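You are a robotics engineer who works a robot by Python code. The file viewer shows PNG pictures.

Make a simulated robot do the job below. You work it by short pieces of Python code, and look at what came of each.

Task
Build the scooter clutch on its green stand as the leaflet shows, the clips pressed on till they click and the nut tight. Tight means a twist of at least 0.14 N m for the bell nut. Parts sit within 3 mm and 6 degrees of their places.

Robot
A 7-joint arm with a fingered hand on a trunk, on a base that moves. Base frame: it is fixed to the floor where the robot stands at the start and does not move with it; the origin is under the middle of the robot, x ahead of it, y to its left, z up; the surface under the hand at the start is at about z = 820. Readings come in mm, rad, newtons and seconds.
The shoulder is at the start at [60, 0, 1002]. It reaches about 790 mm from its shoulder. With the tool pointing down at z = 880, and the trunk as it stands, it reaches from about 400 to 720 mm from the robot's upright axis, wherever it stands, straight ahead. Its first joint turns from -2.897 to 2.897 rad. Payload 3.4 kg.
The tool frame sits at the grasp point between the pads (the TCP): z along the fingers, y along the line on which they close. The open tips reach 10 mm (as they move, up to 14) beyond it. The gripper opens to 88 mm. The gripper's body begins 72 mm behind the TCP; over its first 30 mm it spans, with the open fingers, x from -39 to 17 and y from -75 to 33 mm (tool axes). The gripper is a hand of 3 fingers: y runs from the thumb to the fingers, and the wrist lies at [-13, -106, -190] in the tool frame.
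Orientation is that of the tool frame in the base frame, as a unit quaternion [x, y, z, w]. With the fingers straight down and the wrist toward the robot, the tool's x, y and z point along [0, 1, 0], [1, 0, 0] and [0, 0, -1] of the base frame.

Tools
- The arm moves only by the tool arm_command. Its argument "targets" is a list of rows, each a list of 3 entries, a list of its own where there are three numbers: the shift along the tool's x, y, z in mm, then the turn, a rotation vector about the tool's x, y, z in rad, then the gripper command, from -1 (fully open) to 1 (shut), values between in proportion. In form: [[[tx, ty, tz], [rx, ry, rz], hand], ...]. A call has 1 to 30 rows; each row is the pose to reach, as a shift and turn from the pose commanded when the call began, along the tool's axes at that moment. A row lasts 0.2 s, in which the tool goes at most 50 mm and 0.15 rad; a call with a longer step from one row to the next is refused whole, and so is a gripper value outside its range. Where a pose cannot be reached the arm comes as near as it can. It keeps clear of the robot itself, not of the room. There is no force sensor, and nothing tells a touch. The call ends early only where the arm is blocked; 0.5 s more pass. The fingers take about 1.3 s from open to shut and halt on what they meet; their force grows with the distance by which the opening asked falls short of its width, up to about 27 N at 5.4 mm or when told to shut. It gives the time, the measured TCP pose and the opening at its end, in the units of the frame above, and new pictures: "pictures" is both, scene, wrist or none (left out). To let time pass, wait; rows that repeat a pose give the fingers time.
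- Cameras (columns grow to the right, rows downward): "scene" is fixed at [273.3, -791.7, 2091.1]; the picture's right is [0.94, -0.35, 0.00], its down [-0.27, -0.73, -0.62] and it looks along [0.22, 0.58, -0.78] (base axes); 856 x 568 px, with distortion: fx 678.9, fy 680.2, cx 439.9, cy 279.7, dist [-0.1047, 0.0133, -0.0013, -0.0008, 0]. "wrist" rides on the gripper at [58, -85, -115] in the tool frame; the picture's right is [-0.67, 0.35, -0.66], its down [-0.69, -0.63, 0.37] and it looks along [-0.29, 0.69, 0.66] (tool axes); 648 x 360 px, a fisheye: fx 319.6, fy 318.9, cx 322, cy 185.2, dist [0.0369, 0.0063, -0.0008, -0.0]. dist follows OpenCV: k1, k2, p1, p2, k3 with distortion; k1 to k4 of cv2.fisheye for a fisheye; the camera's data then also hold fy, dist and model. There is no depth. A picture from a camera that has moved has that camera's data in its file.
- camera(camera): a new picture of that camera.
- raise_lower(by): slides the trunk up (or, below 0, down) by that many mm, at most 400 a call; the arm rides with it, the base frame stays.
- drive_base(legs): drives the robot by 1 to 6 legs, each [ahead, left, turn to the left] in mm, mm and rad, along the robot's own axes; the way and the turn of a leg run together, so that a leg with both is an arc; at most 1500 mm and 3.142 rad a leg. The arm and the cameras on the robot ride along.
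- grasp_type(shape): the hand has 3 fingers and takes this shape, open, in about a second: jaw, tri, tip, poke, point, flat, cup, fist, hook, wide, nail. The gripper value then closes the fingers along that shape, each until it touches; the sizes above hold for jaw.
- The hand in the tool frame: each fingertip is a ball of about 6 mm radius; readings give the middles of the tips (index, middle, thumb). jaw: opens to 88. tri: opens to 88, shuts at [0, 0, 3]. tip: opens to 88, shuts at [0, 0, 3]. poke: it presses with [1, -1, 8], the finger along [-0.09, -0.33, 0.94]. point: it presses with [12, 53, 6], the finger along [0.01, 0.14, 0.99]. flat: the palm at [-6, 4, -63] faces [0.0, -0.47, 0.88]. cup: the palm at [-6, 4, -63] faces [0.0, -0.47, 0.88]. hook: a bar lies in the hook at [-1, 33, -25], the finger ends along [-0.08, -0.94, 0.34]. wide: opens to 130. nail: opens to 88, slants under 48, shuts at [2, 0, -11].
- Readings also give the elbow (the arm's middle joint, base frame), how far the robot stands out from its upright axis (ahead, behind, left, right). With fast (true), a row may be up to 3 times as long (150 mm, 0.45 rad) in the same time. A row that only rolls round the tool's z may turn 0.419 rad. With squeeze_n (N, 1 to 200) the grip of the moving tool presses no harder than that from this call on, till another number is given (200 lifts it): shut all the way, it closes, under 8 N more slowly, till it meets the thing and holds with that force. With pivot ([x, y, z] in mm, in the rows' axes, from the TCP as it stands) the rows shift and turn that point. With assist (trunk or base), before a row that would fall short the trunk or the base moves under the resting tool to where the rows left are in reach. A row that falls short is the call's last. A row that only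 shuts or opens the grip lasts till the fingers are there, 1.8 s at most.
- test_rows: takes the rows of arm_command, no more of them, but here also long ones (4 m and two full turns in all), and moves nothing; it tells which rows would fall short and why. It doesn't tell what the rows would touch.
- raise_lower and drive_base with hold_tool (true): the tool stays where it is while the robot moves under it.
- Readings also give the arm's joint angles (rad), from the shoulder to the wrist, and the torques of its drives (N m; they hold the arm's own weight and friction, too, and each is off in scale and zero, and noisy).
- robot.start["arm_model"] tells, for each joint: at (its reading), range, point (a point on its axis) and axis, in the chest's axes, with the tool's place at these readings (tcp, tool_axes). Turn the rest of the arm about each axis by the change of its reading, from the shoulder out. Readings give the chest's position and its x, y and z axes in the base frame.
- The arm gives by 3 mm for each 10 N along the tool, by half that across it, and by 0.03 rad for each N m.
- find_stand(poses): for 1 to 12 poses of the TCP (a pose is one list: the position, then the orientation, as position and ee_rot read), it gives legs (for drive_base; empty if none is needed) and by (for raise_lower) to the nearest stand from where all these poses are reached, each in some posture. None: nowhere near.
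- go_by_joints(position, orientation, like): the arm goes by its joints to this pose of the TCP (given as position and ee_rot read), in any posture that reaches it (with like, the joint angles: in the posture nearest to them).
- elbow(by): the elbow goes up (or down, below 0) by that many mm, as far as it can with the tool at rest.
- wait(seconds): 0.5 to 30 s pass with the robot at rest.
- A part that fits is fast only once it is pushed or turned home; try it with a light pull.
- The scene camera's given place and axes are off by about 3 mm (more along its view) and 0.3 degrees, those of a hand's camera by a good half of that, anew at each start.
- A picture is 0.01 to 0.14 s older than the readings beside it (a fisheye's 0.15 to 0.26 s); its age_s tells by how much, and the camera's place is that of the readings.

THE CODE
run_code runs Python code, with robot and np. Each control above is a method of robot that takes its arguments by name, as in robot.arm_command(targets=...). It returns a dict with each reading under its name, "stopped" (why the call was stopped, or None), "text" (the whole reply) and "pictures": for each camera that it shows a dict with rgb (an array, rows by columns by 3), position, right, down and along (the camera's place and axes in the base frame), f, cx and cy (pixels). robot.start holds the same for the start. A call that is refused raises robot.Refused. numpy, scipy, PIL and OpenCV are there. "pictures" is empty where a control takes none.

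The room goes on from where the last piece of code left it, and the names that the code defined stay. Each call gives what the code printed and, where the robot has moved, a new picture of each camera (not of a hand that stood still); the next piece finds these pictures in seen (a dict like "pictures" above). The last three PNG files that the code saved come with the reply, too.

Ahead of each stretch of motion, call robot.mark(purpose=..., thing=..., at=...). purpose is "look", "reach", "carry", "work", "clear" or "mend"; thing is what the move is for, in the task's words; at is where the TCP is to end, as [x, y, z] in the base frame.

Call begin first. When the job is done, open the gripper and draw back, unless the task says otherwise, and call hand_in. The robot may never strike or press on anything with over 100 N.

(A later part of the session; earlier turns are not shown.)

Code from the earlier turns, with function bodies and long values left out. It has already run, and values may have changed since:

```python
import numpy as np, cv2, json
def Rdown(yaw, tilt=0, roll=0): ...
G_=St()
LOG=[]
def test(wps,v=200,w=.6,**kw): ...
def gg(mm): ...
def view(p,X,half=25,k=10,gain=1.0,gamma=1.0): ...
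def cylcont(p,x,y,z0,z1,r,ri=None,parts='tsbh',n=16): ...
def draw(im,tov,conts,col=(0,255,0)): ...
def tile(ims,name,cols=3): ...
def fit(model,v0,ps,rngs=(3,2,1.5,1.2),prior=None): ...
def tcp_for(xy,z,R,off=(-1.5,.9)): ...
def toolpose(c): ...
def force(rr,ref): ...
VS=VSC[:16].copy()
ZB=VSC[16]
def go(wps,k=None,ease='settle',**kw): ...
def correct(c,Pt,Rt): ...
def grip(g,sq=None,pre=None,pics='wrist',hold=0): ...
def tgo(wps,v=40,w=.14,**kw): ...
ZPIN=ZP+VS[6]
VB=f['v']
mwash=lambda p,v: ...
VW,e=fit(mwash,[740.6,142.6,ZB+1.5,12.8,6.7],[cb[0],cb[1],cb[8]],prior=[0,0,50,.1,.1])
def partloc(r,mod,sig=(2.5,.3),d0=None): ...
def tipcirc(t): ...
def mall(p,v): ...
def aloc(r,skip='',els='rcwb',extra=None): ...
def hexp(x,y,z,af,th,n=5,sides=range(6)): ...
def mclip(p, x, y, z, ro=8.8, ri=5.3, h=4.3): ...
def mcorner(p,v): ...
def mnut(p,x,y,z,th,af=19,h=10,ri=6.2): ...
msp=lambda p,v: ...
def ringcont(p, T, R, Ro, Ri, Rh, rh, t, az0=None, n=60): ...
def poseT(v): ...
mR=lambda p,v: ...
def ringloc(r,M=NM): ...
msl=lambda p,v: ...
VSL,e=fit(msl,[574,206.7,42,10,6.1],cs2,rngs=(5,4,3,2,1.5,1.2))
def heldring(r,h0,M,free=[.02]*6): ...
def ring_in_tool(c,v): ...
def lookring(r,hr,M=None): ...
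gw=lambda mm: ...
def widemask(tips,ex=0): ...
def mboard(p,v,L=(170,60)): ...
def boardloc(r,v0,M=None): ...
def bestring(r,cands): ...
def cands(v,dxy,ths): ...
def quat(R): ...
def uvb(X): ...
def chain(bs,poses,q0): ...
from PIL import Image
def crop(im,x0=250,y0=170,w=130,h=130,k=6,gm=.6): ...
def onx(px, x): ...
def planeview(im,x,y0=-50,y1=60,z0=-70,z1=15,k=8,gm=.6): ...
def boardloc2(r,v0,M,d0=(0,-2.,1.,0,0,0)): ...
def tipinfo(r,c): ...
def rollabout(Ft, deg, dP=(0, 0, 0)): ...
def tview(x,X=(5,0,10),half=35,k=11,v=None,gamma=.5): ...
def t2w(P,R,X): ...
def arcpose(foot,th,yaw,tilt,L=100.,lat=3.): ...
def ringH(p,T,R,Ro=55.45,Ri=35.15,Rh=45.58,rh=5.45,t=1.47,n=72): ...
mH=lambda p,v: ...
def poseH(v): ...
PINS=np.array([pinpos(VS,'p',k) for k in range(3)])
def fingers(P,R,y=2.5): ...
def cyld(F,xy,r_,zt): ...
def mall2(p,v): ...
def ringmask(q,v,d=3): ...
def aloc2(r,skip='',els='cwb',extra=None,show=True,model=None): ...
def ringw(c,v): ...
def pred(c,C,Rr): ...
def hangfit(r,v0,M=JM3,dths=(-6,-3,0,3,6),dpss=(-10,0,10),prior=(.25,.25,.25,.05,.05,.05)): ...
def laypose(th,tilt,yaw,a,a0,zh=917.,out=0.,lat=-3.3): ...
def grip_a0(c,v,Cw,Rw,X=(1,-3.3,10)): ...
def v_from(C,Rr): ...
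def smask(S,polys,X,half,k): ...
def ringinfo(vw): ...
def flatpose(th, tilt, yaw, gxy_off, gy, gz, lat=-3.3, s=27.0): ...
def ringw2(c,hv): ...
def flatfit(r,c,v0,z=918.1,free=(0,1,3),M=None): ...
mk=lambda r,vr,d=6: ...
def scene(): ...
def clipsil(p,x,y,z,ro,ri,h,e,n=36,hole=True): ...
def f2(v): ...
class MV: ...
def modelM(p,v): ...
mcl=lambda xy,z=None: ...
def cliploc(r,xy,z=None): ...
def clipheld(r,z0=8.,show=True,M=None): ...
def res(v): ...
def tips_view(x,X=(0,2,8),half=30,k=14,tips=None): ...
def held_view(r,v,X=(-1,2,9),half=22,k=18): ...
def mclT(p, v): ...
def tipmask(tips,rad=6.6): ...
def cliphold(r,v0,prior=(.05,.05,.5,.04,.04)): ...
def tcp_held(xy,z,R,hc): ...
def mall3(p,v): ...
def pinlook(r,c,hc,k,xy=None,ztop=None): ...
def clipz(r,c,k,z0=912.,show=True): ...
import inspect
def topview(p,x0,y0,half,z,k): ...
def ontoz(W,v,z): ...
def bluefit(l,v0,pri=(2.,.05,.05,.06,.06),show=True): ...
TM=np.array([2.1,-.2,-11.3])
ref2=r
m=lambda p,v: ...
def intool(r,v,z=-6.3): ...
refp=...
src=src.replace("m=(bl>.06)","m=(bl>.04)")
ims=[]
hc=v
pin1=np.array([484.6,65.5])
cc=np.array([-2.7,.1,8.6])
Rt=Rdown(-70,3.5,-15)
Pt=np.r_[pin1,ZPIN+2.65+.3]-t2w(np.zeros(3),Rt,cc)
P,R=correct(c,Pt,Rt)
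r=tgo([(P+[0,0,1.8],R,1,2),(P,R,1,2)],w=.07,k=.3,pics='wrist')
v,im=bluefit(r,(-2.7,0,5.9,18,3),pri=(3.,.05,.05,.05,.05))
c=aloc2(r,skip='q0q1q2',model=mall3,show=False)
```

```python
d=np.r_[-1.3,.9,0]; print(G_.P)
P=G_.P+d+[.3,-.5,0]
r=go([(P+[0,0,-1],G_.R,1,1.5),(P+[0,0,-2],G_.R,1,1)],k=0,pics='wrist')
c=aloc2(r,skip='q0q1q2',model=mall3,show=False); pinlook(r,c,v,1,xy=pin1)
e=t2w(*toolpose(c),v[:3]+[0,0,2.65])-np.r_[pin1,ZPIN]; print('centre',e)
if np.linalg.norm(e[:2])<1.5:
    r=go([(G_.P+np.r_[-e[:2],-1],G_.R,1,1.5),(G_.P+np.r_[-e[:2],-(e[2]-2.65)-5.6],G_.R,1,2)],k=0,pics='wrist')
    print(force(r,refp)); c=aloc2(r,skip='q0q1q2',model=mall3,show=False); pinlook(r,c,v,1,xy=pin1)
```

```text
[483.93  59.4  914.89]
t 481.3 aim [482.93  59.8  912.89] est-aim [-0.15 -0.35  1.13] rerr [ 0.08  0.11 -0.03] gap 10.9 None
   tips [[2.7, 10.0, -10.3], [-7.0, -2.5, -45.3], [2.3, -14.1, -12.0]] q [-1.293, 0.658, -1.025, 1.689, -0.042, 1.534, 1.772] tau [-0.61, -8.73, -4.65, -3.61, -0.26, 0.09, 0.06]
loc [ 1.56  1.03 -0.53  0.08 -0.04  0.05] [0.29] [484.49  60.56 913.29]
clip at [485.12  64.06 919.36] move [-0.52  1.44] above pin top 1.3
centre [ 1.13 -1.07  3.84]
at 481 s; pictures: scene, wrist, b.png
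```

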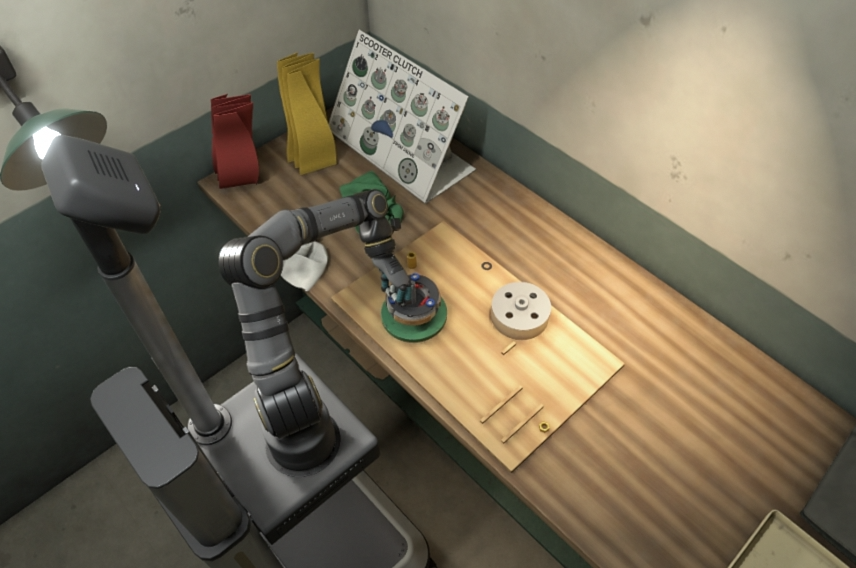

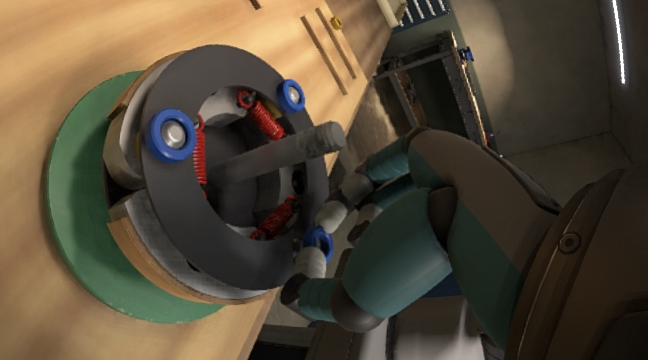

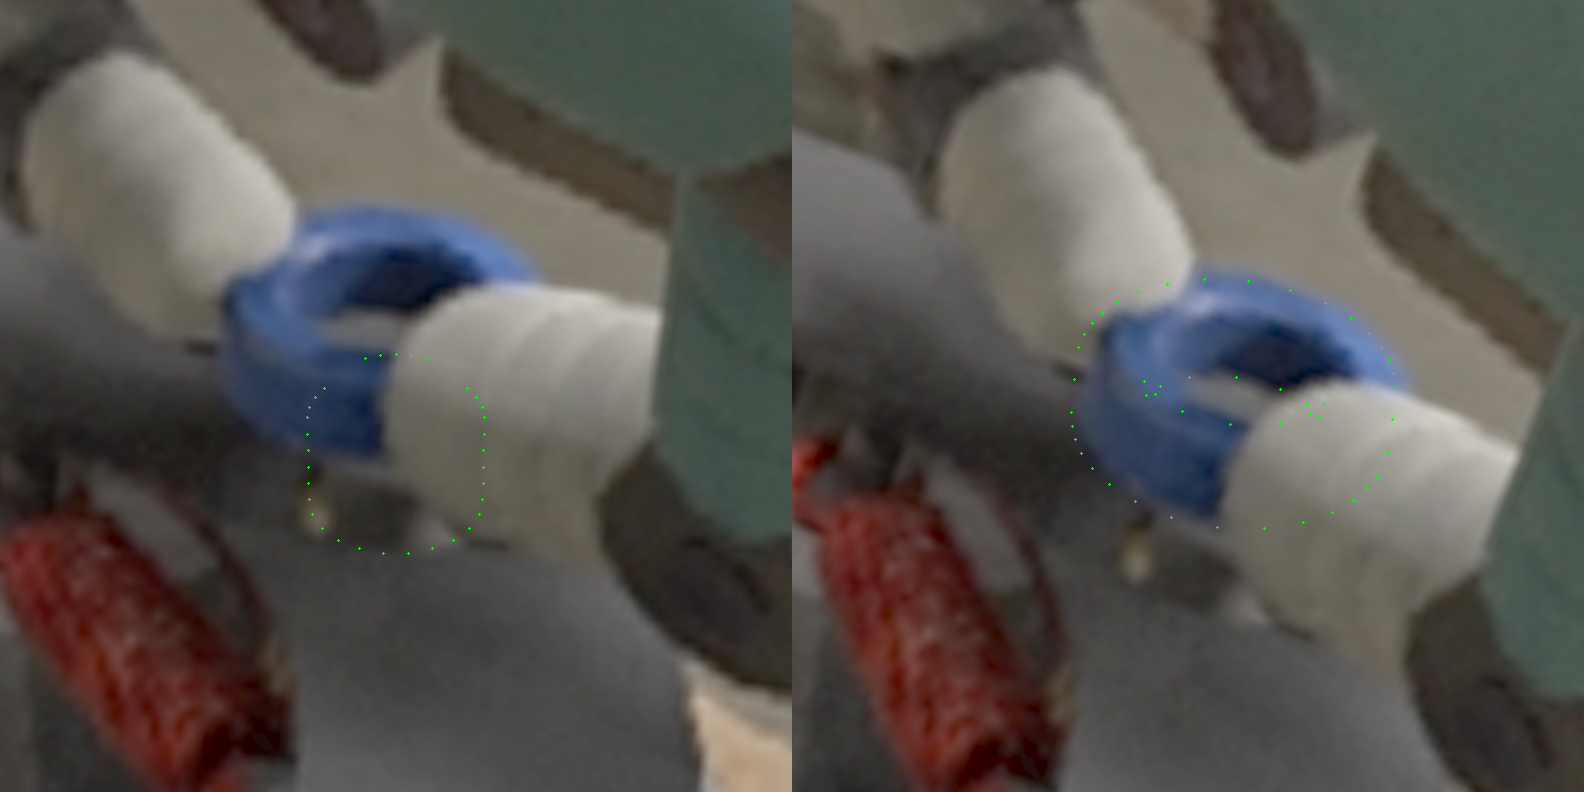

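```python
v,im=bluefit(r,(-2.7,0,6.4,10,4),pri=(3.,.05,.05,.05,.05)); cc=v[:3]+[0,0,2.65]
print(t2w(*toolpose(c),cc)-np.r_[pin1,ZPIN])
Rt=Rdown(-70,3.5,-11); Pt=np.r_[pin1,ZPIN+2.65]-t2w(np.zeros(3),Rt,cc)
P,R=correct(c,Pt,Rt); print(P-G_.P)
r=go([(P+[0,0,.6],R,1,1.5),(P+[0,0,-4.6],R,1,2)],w=.07,k=0,pics='wrist')
print(force(r,refp)); c=aloc2(r,skip='q0q1q2',model=mall3,show=False); pinlook(r,c,v,1,xy=pin1)
```

```text
held [-2.78  0.09  6.89  6.85  9.21] med 0.20
[ 1.17 -0.99  4.26]
[-0.5   1.14 -1.74]
t 483.1 aim [482.43  60.94 906.55] est-aim [ 0.23 -0.65  2.04] rerr [-0.26  0.31  0.03] gap 11.3 None
   tips [[2.7, 10.0, -10.3], [-6.3, -4.0, -46.5], [2.9, -15.2, -12.1]] q [-1.354, 0.646, -1.047, 1.744, -0.058, 1.471, 1.847] tau [0.05, -7.58, -4.26, -1.43, -0.15, 0.48, -0.12]
[2.09 3.17 3.92]
loc [ 0.52  2.18 -0.82  0.17  0.02  0.02] [0.32] [483.17  62.74 907.44]
clip at [483.39  66.24 914.  ] move [ 1.21 -0.74] above pin top -4.1
at 483 s; pictures: scene, wrist, b.png
```

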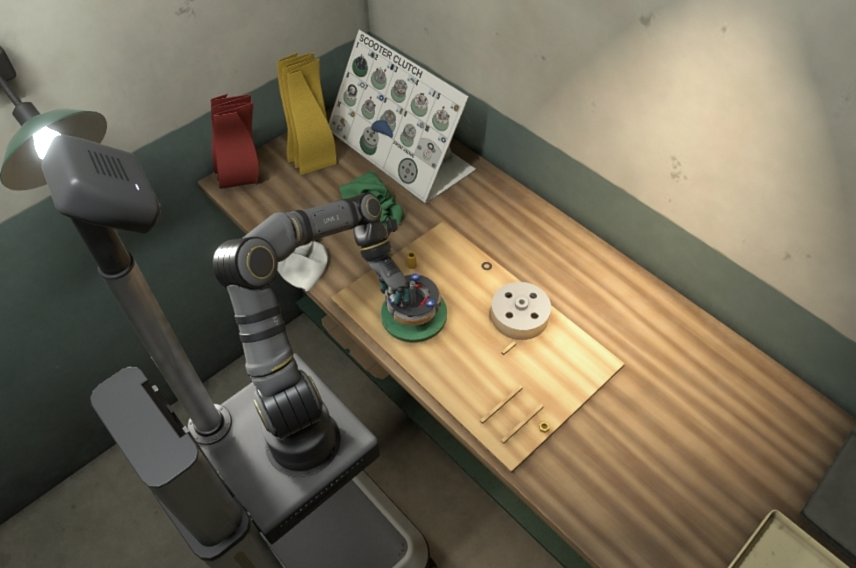

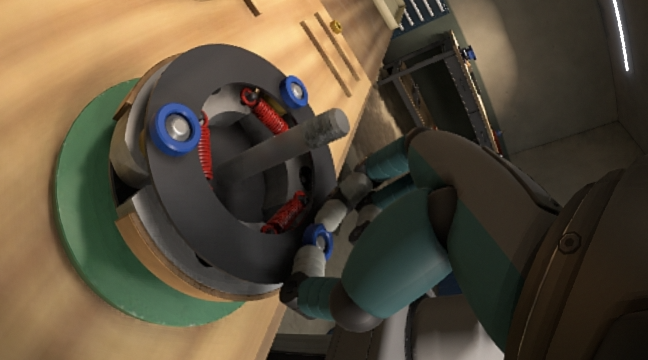

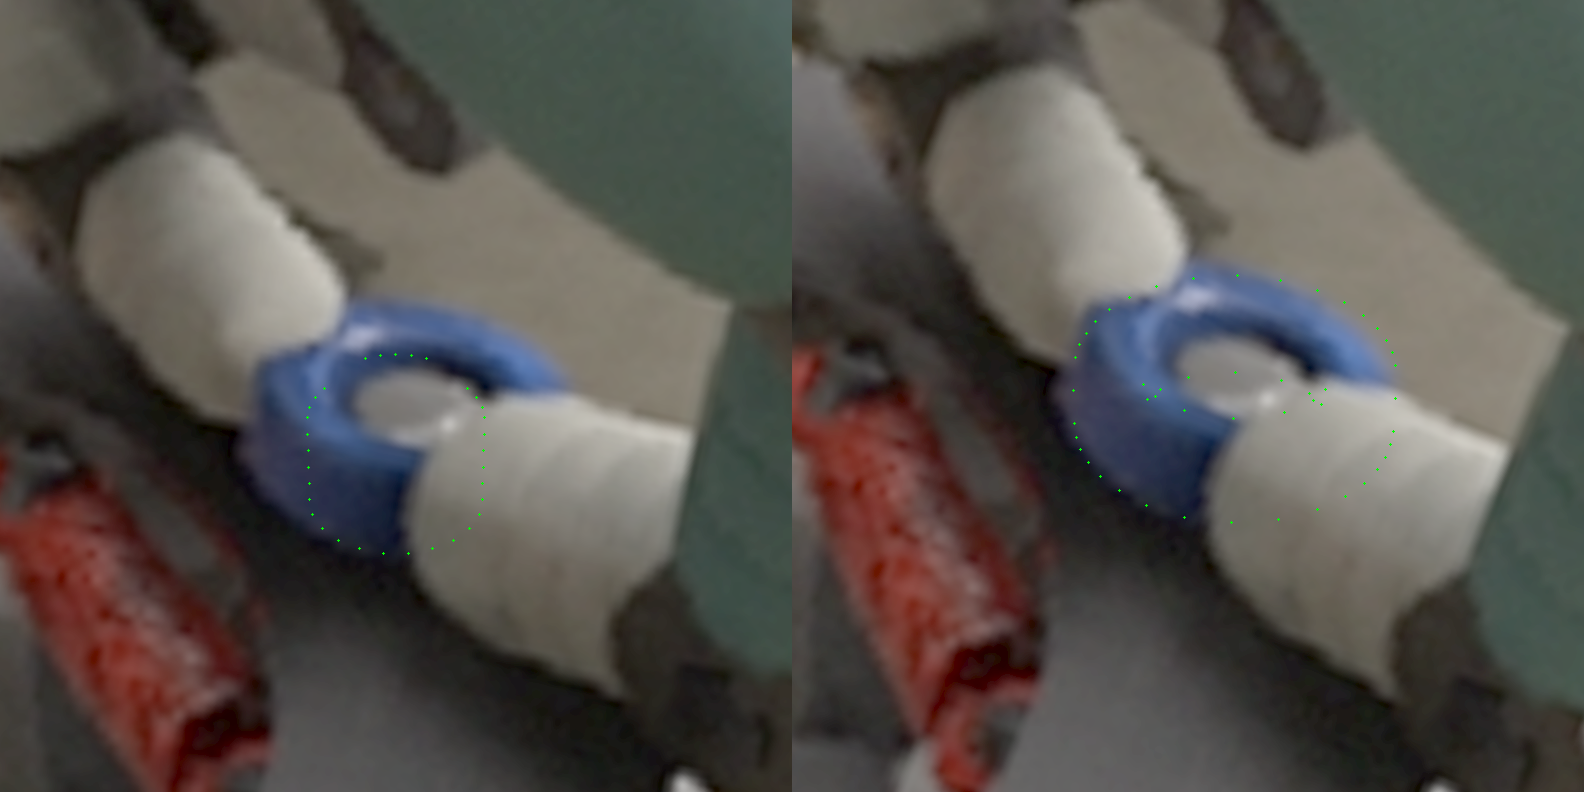

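```python
Rt=Rdown(-70,3.5); Pt=np.r_[pin1,0]-Rt@TM; Pt[2]=915.0
P,R=correct(c,Pt,Rt); P[2]=Pt[2]+1; print(P,G_.P)
robot.mark(purpose='work',thing='third blue clip: press till it clicks',at=(P+[0,0,-8]).round(1).tolist())
r=go([(G_.P+[.5,0,-.7],G_.R,1,1),(G_.P+[.5,0,-.7],G_.R,gg(20),.5),(G_.P+[.5,0,.5],G_.R,gg(20),.7),(P+[0,0,1],R,gg(20),3),(P+[0,0,.5],R,gg(8),.2),(P,R,gg(8),.5)],w=.06,k=.3,pics='wrist',squeeze_n=200)
refp=r
c=aloc2(r,skip='q0q1q2',model=mall3,show=False); clipz(r,c,1)
Pe,Re=toolpose(c); t=np.array(r['fingertips']); print('tips mid - pin',(Pe+Re@((t[0]+t[2])/2))-np.r_[pin1,922.9], Pt-Pe)
```

```text
[482.19  62.15 916.  ] [482.43  60.94 906.55]
t 487.2 aim [482.19  62.15 916.  ] est-aim [-0.52 -1.16  1.76] rerr [-0.27  0.25 -0.05] gap 7.9 None
   tips [[1.7, 9.8, -11.3], [-7.6, -3.1, -39.8], [2.4, -10.9, -12.3]] q [-1.548, 0.555, -1.161, 1.876, -0.138, 1.342, 2.037] tau [-0.36, -6.94, -4.73, -3.73, -0.37, 0.07, 0.0]
loc [ 0.51  1.79 -2.18 -0.09 -0.14 -0.02] [0.33] [482.4   62.61 915.7 ]
clip on pin [-0.48 -0.03] bottom z 911.90 sc 5.7
tips mid - pin [-0.74 -0.95  4.54] [ 0.53  1.34 -0.7 ]
at 487 s; pictures: scene, wrist, b.png
```

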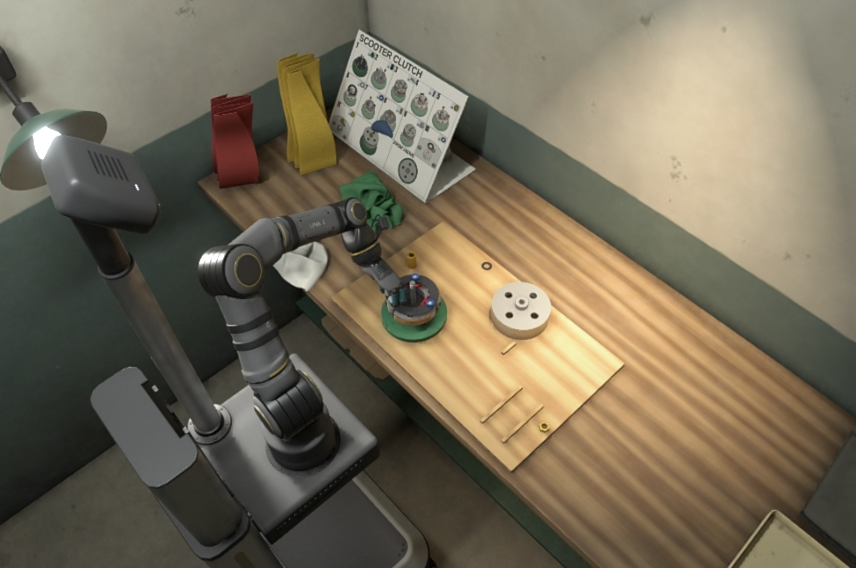

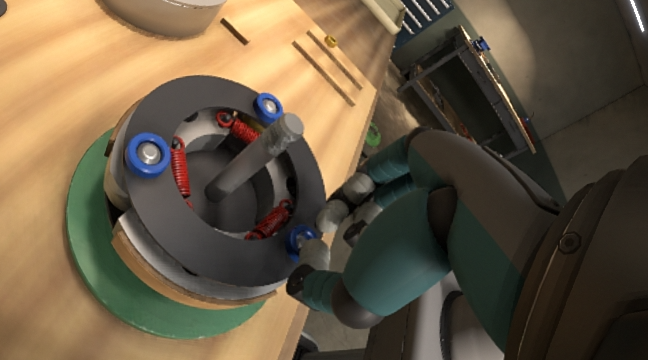

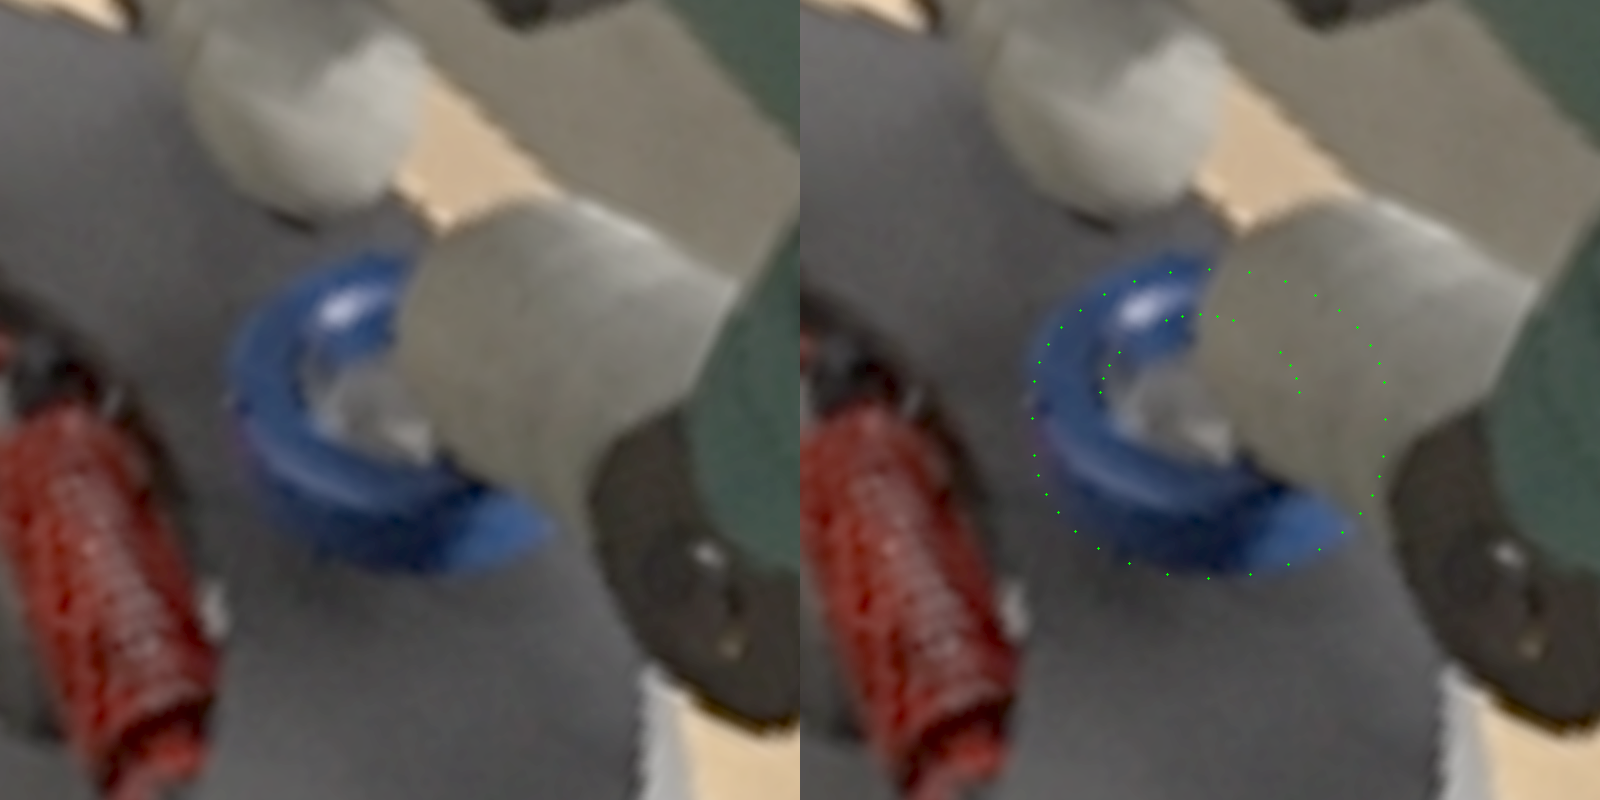

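```python
d=np.r_[.3,1.0,0]
r=go([(G_.P+d+[0,0,-1],G_.R,G_.g,1.5),(G_.P+d+[0,0,-8.5],G_.R,G_.g,2)],k=0,pics='wrist')
print(force(r,refp))
c=aloc2(r,skip='q0q1q2',model=mall3,show=False); clipz(r,c,1)
Pe,Re=toolpose(c); t=np.array(r['fingertips']); print('tips mid - pin',(Pe+Re@((t[0]+t[2])/2))-np.r_[pin1,922.9])
```

```text
t 489.4 aim [482.33  62.8  908.03] est-aim [-0.64  0.14  5.47] rerr [ 0.01 -0.26 -0.13] gap 9.1 None
   tips [[1.7, 9.8, -11.3], [-7.6, -3.1, -39.8], [1.6, -9.6, -11.3]] q [-1.536, 0.571, -1.148, 1.871, -0.127, 1.332, 2.042] tau [-0.1, -5.38, -1.68, 0.08, 0.77, -0.38, -0.22]
[-0.16  1.76 14.72]
loc [ 1.16  2.08 -2.02 -0.13 -0.13 -0.05] [0.37] [483.    64.8  911.66]
clip on pin [-0.15  0.08] bottom z 910.65 sc 7.3
tips mid - pin [-0.36  0.44  0.06]
at 489 s; pictures: scene, wrist, b.png
```

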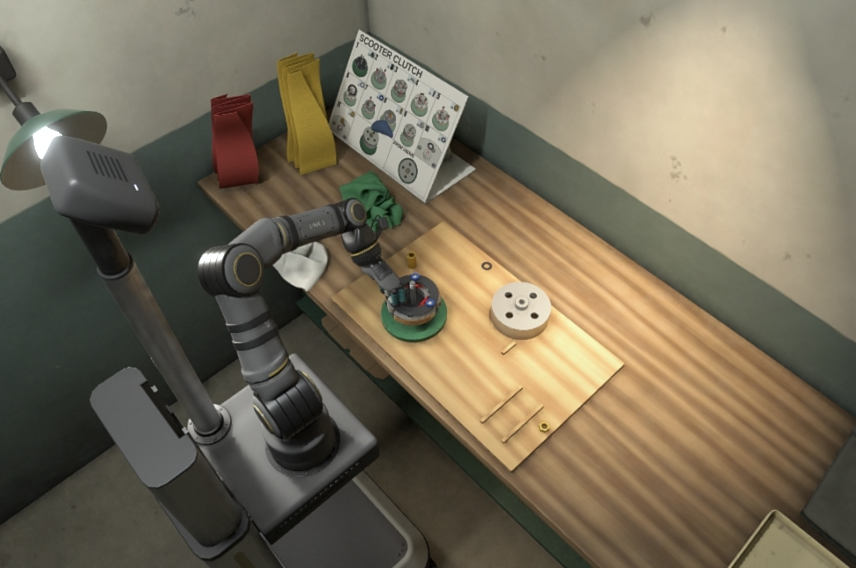

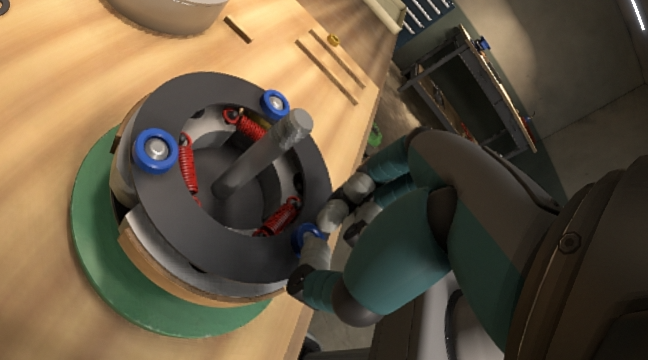

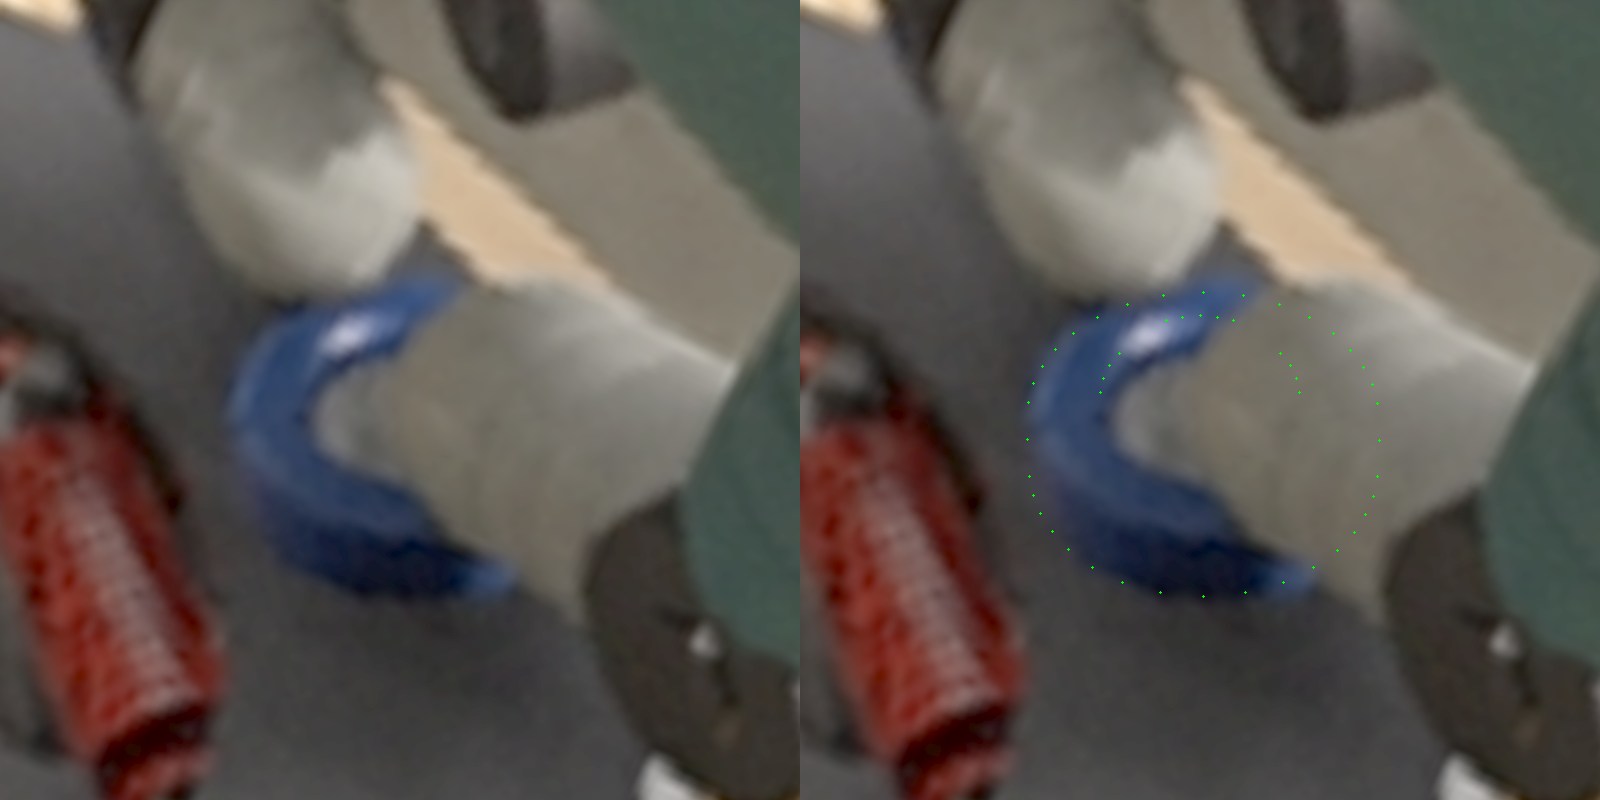

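```python
Pb=np.r_[G_.P[:2]+[.2,-.6],0]
robot.mark(purpose='work',thing='third blue clip: check with a light pull',at=[float(Pb[0]),float(Pb[1]),907.])
r=go([(np.r_[G_.P[:2],914.5],G_.R,G_.g,5),(Pb+[0,0,915],G_.R,gg(25),.5),(Pb+[0,0,914.5],G_.R,gg(25),.5),(Pb+[0,0,906.8],G_.R,gg(25),4)],v=6,k=0,pics='wrist')
ref3=r; print(force(r,refp))
c=aloc2(r,skip='q0q1q2',model=mall3,show=False); Pe,Re=toolpose(c); x=Re.T@(np.r_[pin1,915]-Pe); print('pin in tool',x)
ims=[view(c,np.r_[PINS[1],916],half=13,k=20,gamma=.6)[0]]
if abs(x[0]-1.8)<1.6 and abs(x[1])<2.5:
    r1=grip(1,sq=8,hold=1); c1=aloc2(r1,skip='q0q1q2',model=mall3,show=False); ims.append(view(c1,np.r_[PINS[1],916],half=13,k=20,gamma=.6)[0])
    r=go([(G_.P+[0,0,5.5],G_.R,G_.g)],v=1.5,k=0,pics='wrist'); print(force(r,refp))
    c=aloc2(r,skip='q0q1q2',model=mall3,show=False); ims.append(view(c,np.r_[PINS[1],916],half=13,k=20,gamma=.6)[0])
tile(ims,'c.png',3)
```

```text
t 491.5 aim [482.53  62.2  906.8 ] est-aim [0.4  1.15 0.64] rerr [-0.01 -0.14 -0.02] gap 24.7 None
   tips [[0.7, 17.7, -10.1], [-7.6, -3.1, -39.8], [1.0, -18.5, -12.0]] q [-1.531, 0.579, -1.14, 1.878, -0.12, 1.319, 2.044] tau [-0.3, -7.64, -4.31, -2.99, -0.19, -0.06, -0.02]
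[-0.23  0.21  2.46]
loc [ 0.37  1.3  -0.54  0.   -0.02  0.03] [0.35] [483.38  64.64 906.89]
pin in tool [ 1.48  0.12 -8.11]
t 493.0 gap 13.4 tips [[1.6, 10.9, -10.1], [-6.4, -2.4, -44.7], [1.6, -14.4, -11.9]] None
loc [ 0.11  2.07 -0.8  -0.02 -0.07  0.01] [0.36] [483.1   64.84 906.14]
t 494.5 aim [482.53  62.2  912.3 ] est-aim [ 0.46 -0.83 -1.25] rerr [ 0.01 -0.25 -0.02] gap 11.3 None
   tips [[1.6, 10.9, -10.1], [-7.1, -2.4, -48.7], [1.6, -14.4, -11.9]] q [-1.536, 0.571, -1.147, 1.878, -0.127, 1.328, 2.044] tau [-0.28, -7.89, -5.7, -4.18, -0.73, 0.29, -0.01]
[ 0.18  0.42 -3.44]
loc [-1.48  0.29 -0.67  0.24 -0.16  0.06] [0.6] [481.93  62.08 909.87]
at 495 s; pictures: scene, wrist, c.png
```

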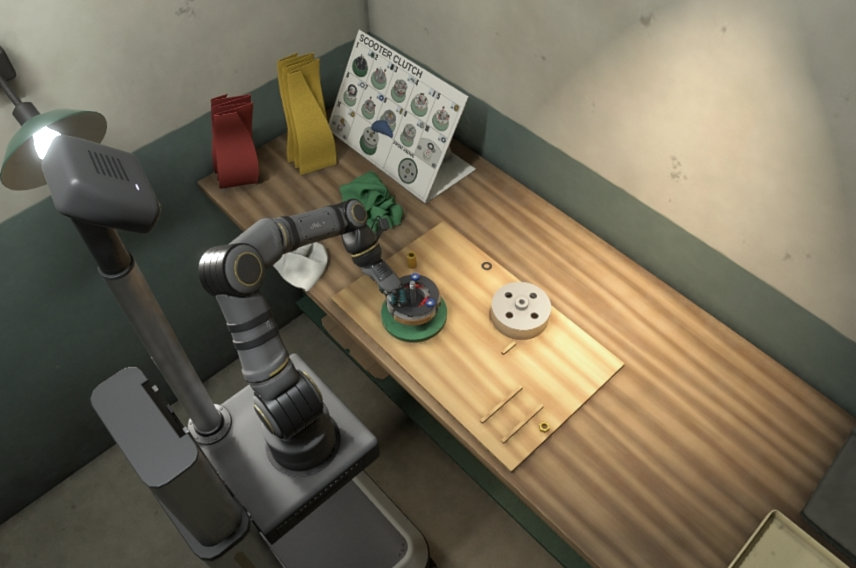

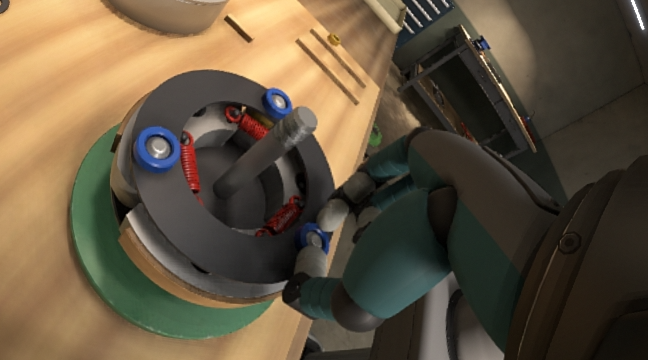

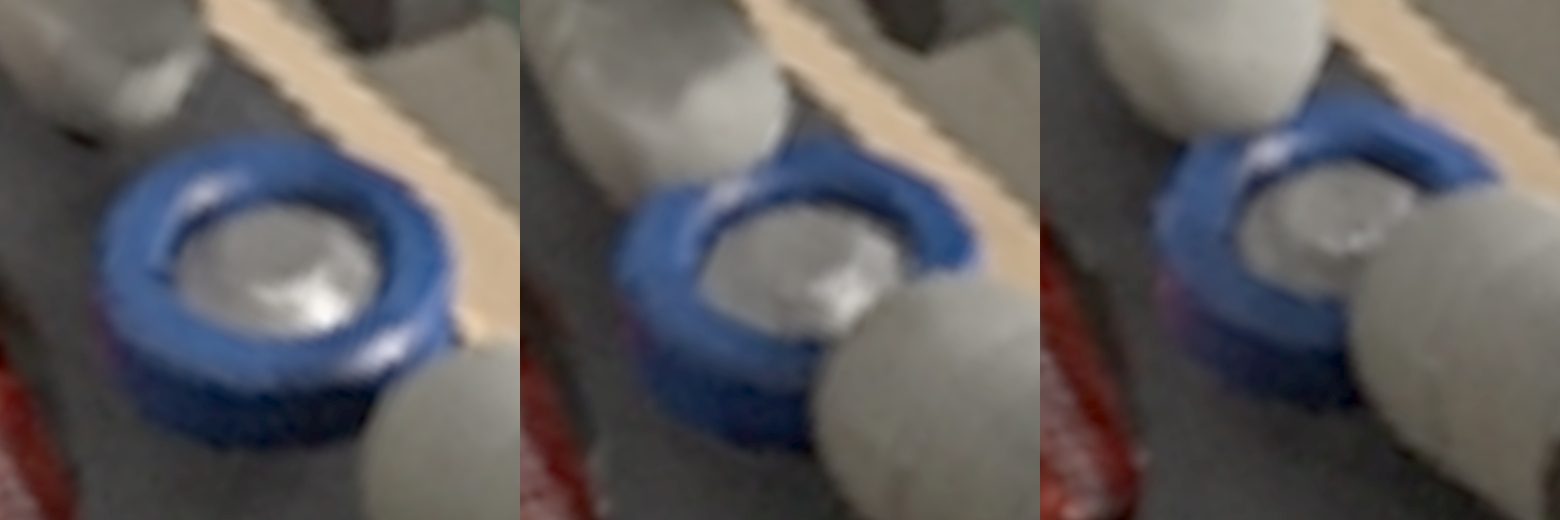

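```python
print(VSL,VB,VW,VS)
for yaw in(-15,-35,-55):
    print(yaw,test([(G_.P+[-2,5,30],G_.R,0),([500,150,945],Rdown(-60),0),([574,208,905],Rdown(yaw),0),([574,208,866],Rdown(yaw),0),([574,208,930],Rdown(yaw),0),([550,130,1000],Rdown(yaw),0),([530,69,995],Rdown(yaw),0),([530,69,915],Rdown(yaw),0)],v=45,w=.14)[:200])
```

```text
[574.38 208.49  39.08  10.45   6.45] [754.36 -17.54 873.4   66.11  12.22  14.61   6.16  39.12  22.6    8.45] [740.24 142.89 834.78  12.71   6.11] [530.4   68.77 882.69  64.42  45.99   4.94  35.38  44.96  58.84   2.56  14.     5.64  69.43  57.33  74.39 848.  ]
-15 every row is in reach
fingertips at the last pose, as now bent (base frame): [[541.0, 68.0, 925.0], [526.0, 63.0, 964.0], [517.0, 75.0, 927.0]]
-35 every row is in reach
fingertips at the last pose, as now bent (base frame): [[540.0, 64.0, 925.0], [524.0, 64.0, 964.0], [520.0, 79.0, 927.0]]
-55 every row is in reach
fingertips at the last pose, as now bent (base frame): [[538.0, 61.0, 925.0], [523.0, 67.0, 964.0], [524.0, 82.0, 927.0]]
at 495 s; pictures: scene, wrist
```

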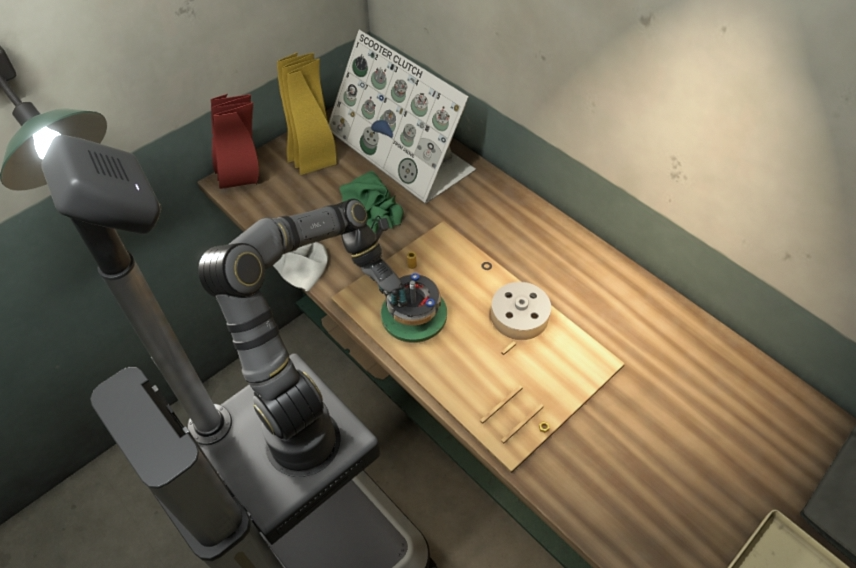

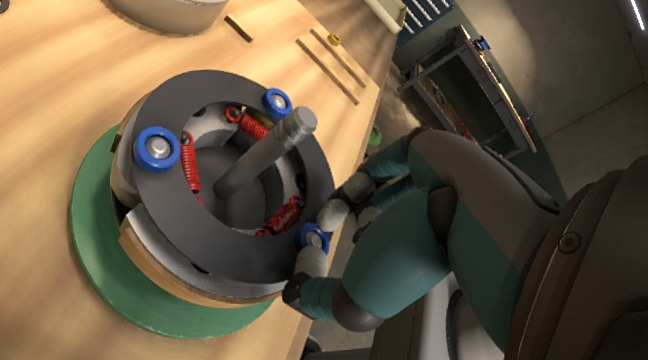

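```python
cs=[aloc2(l,skip=sk,model=mall3,show=False) for l,sk in((ref2,'q0q2'),(ref3,'q0q1q2'))]
for i,l in enumerate(LOG[-22:]): 
    if abs(l['clock']-440.1)<.15 or abs(l['clock']-480.2)<.15: cs.append(aloc2(l,skip='q0q1q2',model=mall3,show=False))
def mshaft(p,v):
    x,y,zt,rt,rs=v[:5]
    return cylcont(p,x,y,zt-14,zt-1.5,rt,parts='s',n=12)+cylcont(p,x,y,zt-1,zt-.6,rt-.3,parts='t',n=14)+cylcont(p,x,y,900,zt-19,rs,parts='s',n=24)
for c_ in cs: c_['mask']=np.zeros((360,648),np.uint8)
VSH,e=fit(mshaft,[530.4,68.8,952,5.9,5.6],cs,rngs=(4,3,2,1.5,1.2)); print(VSH,e)
ims=[]
for c_ in cs:
    im,tov,_=view(c_,[530.4,68.8,940],half=22,k=17,gamma=.6); draw(im,tov,mshaft(c_,VSH)); ims.append(im)
tile(ims,'c.png',2)
```

```text
loc [-0.8   2.2  -0.95  0.1  -0.21 -0.38] [0.34] [557.91  29.46 906.78]
loc [ 0.37  1.3  -0.54  0.   -0.02  0.03] [0.35] [483.38  64.64 906.89]
loc [ 0.11  2.31 -0.65  0.01 -0.05  0.  ] [0.3] [484.88  60.55 914.02]
[529.99  69.17 951.97   5.89   5.92] 0.23824079334879478
at 495 s; pictures: c.png
```

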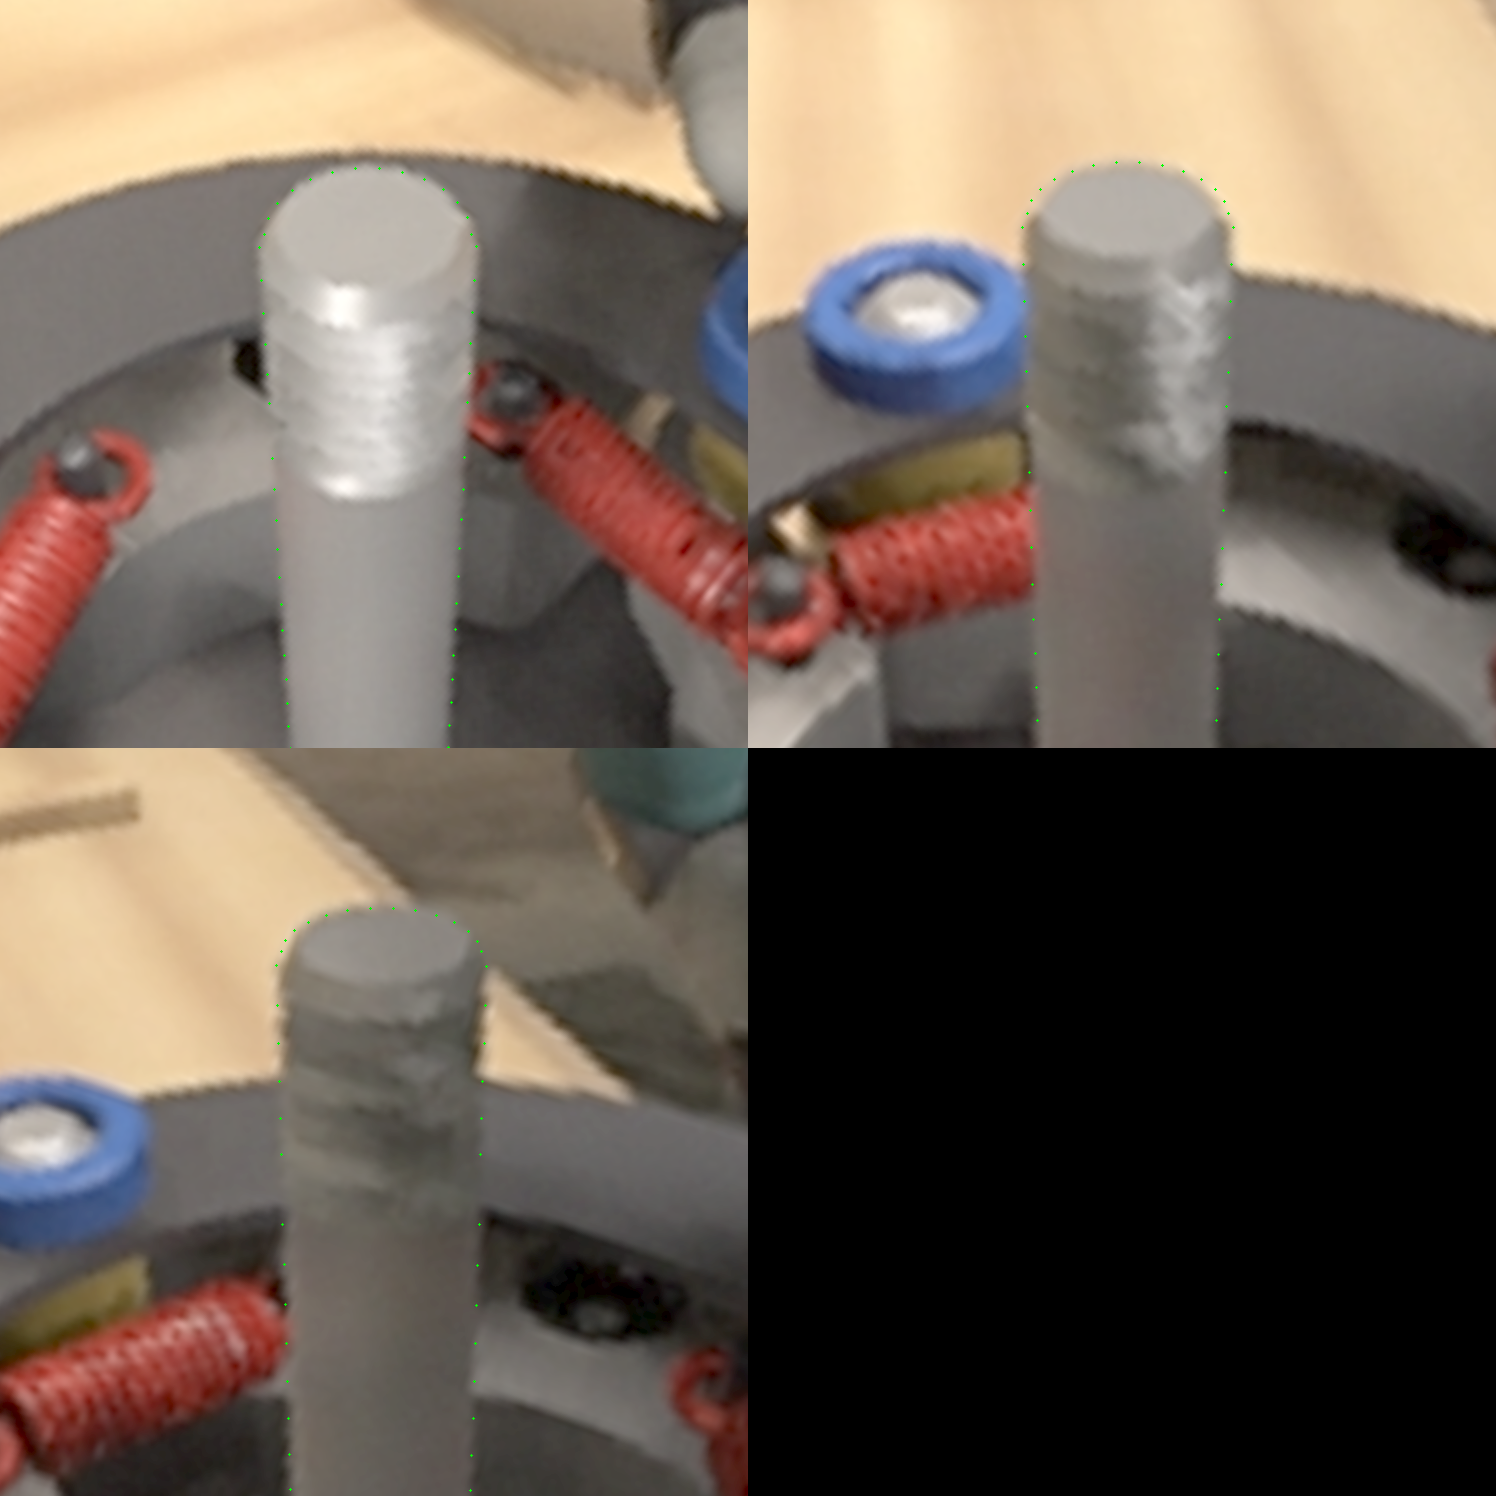

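```python
robot.mark(purpose='clear',thing='third blue clip',at=(G_.P+[0,0,4]).round(1).tolist())
r=go([(G_.P+[0,0,-.5],G_.R,gg(25),.4)],k=0,pics=None,squeeze_n=200,ease=False)
Rt=Rdown(-35); Ph=tcp_for(VSL[:2],896,Rt,off=(-1.6,0))
robot.mark(purpose='reach',thing='brass sleeve',at=(Ph+[0,0,-29]).round(1).tolist())
r=tgo([(G_.P+[-3,4,20],G_.R,gg(30),15),([495,150,938],Rdown(-60),gg(45)),(Ph+[-15,-8,12],Rt,gg(60)),(Ph,Rt,gg(70),15)],v=40)
c=partloc(r,lambda p,v: msl(p,VSL)+mwash(p,VW))
im,tov,_=view(c,[*VSL[:2],860],half=35,k=10,gamma=.7); draw(im,tov,msl(c,VSL)); Image.fromarray(im).save('b.png')
rj=robot.grasp_type(shape='jaw'); G_.g=-1; G_.last=rj; print(rj['fingertips'],rj['position'])
```

```text
t 495.7 aim [482.53  62.2  911.8 ] est-aim [ 0.77 -0.6   0.1 ] rerr [ 0.01 -0.25 -0.02] gap 24.2 None
   tips [[1.4, 18.1, -10.9], [-6.6, -2.9, -40.9], [1.9, -18.9, -12.1]] q [-1.534, 0.572, -1.145, 1.876, -0.127, 1.328, 2.042] tau [-0.32, -7.59, -4.82, -3.69, -0.38, 0.07, 0.0]
t 498.1 aim [575.29 209.8  896.  ] est-aim [0.61 0.71 0.35] rerr [0.2  0.11 0.03] gap 70.2 None
   tips [[0.5, 41.2, 2.0], [-7.0, -3.4, -40.1], [0.5, -41.5, 2.0]] q [-1.122, 0.852, -0.838, 1.302, -0.052, 1.141, 1.534] tau [-0.24, -12.88, -5.39, -3.98, -0.32, -0.15, 0.06]
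loc [ 0.65 -1.43 -1.45 -0.18 -0.14 -0.25] [0.26] [576.42 208.56 895.29]
[[5.0, 49.0, 2.2], [-9.9, 44.3, 4.4], [0.2, -50.2, 1.0]] [576.9, 210.6, 896.2]
at 499 s; pictures: scene, wrist, b.png
```

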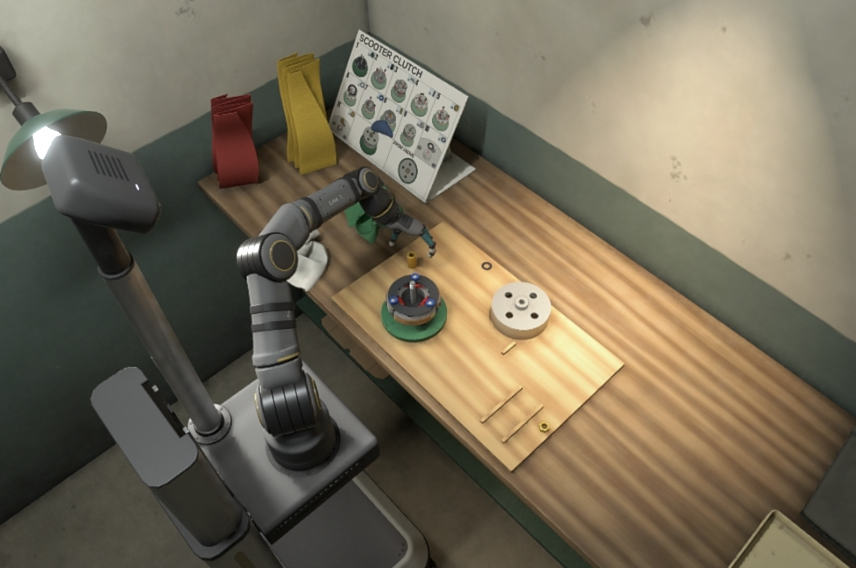

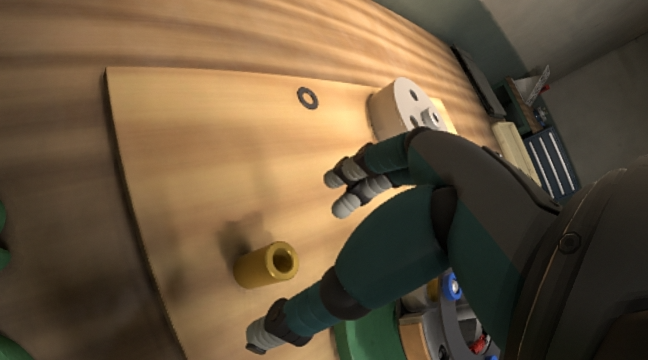

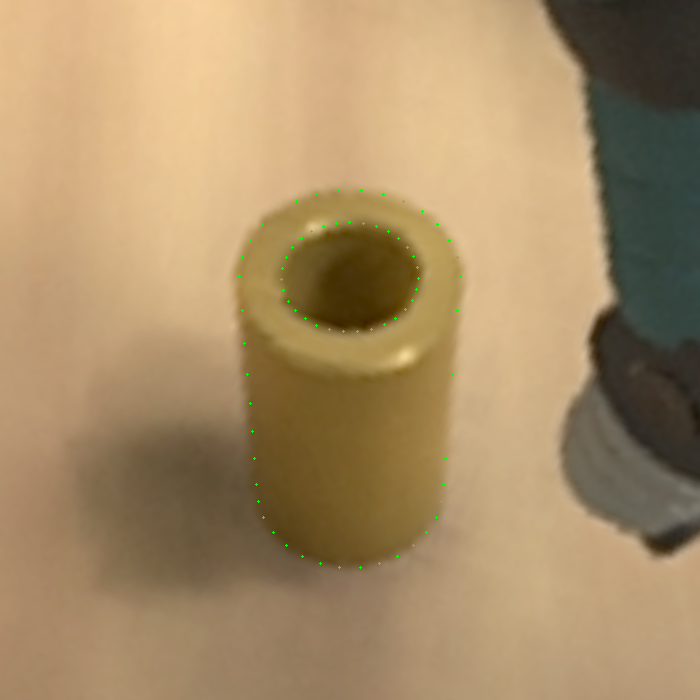

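```python
VSL[3]=10.6
Pt=tcp_for(VSL[:2],869,Rt,off=(-1.6,0)); P,R=correct(c,Pt,Rt); print(P-G_.P)
r=go([(P+[0,0,14],R,gg(50),5),(P+[0,0,3],R,gg(34),5),(P,R,gg(30),2)],k=.3,pics='wrist')
c=partloc(r,lambda p,v: msl(p,VSL)+mwash(p,VW)); Pe,Re=toolpose(c); print('sleeve top in tool',Re.T@(np.r_[VSL[:2],ZB+VSL[2]]-Pe),tipcirc(r['fingertips']))
im,tov,_=view(c,[*VSL[:2],860],half=35,k=10,gamma=.7); draw(im,tov,msl(c,VSL)); Image.fromarray(im).save('b.png')
```

```text
[ -1.13   1.24 -26.29]
t 503.5 aim [574.59 211.54 869.95] est-aim [-0.49 -0.71  0.62] rerr [-0.17  0.06  0.13] gap 31.0 None
   tips [[5.1, 21.3, 3.2], [-9.3, 21.1, 4.6], [0.0, -21.8, 2.0]] q [-1.126, 0.888, -0.82, 1.332, -0.047, 1.089, 1.555] tau [0.03, -12.8, -5.27, -4.03, -0.28, -0.03, 0.01]
loc [ 1.61 -0.89 -0.46 -0.08 -0.08 -0.19] [0.28] [575.54 209.65 870.3 ]
sleeve top in tool [-1.62 -0.29 -2.06] (array([-1.81,  0.27]), np.float64(22.13987618795669))
at 504 s; pictures: scene, wrist, b.png
```

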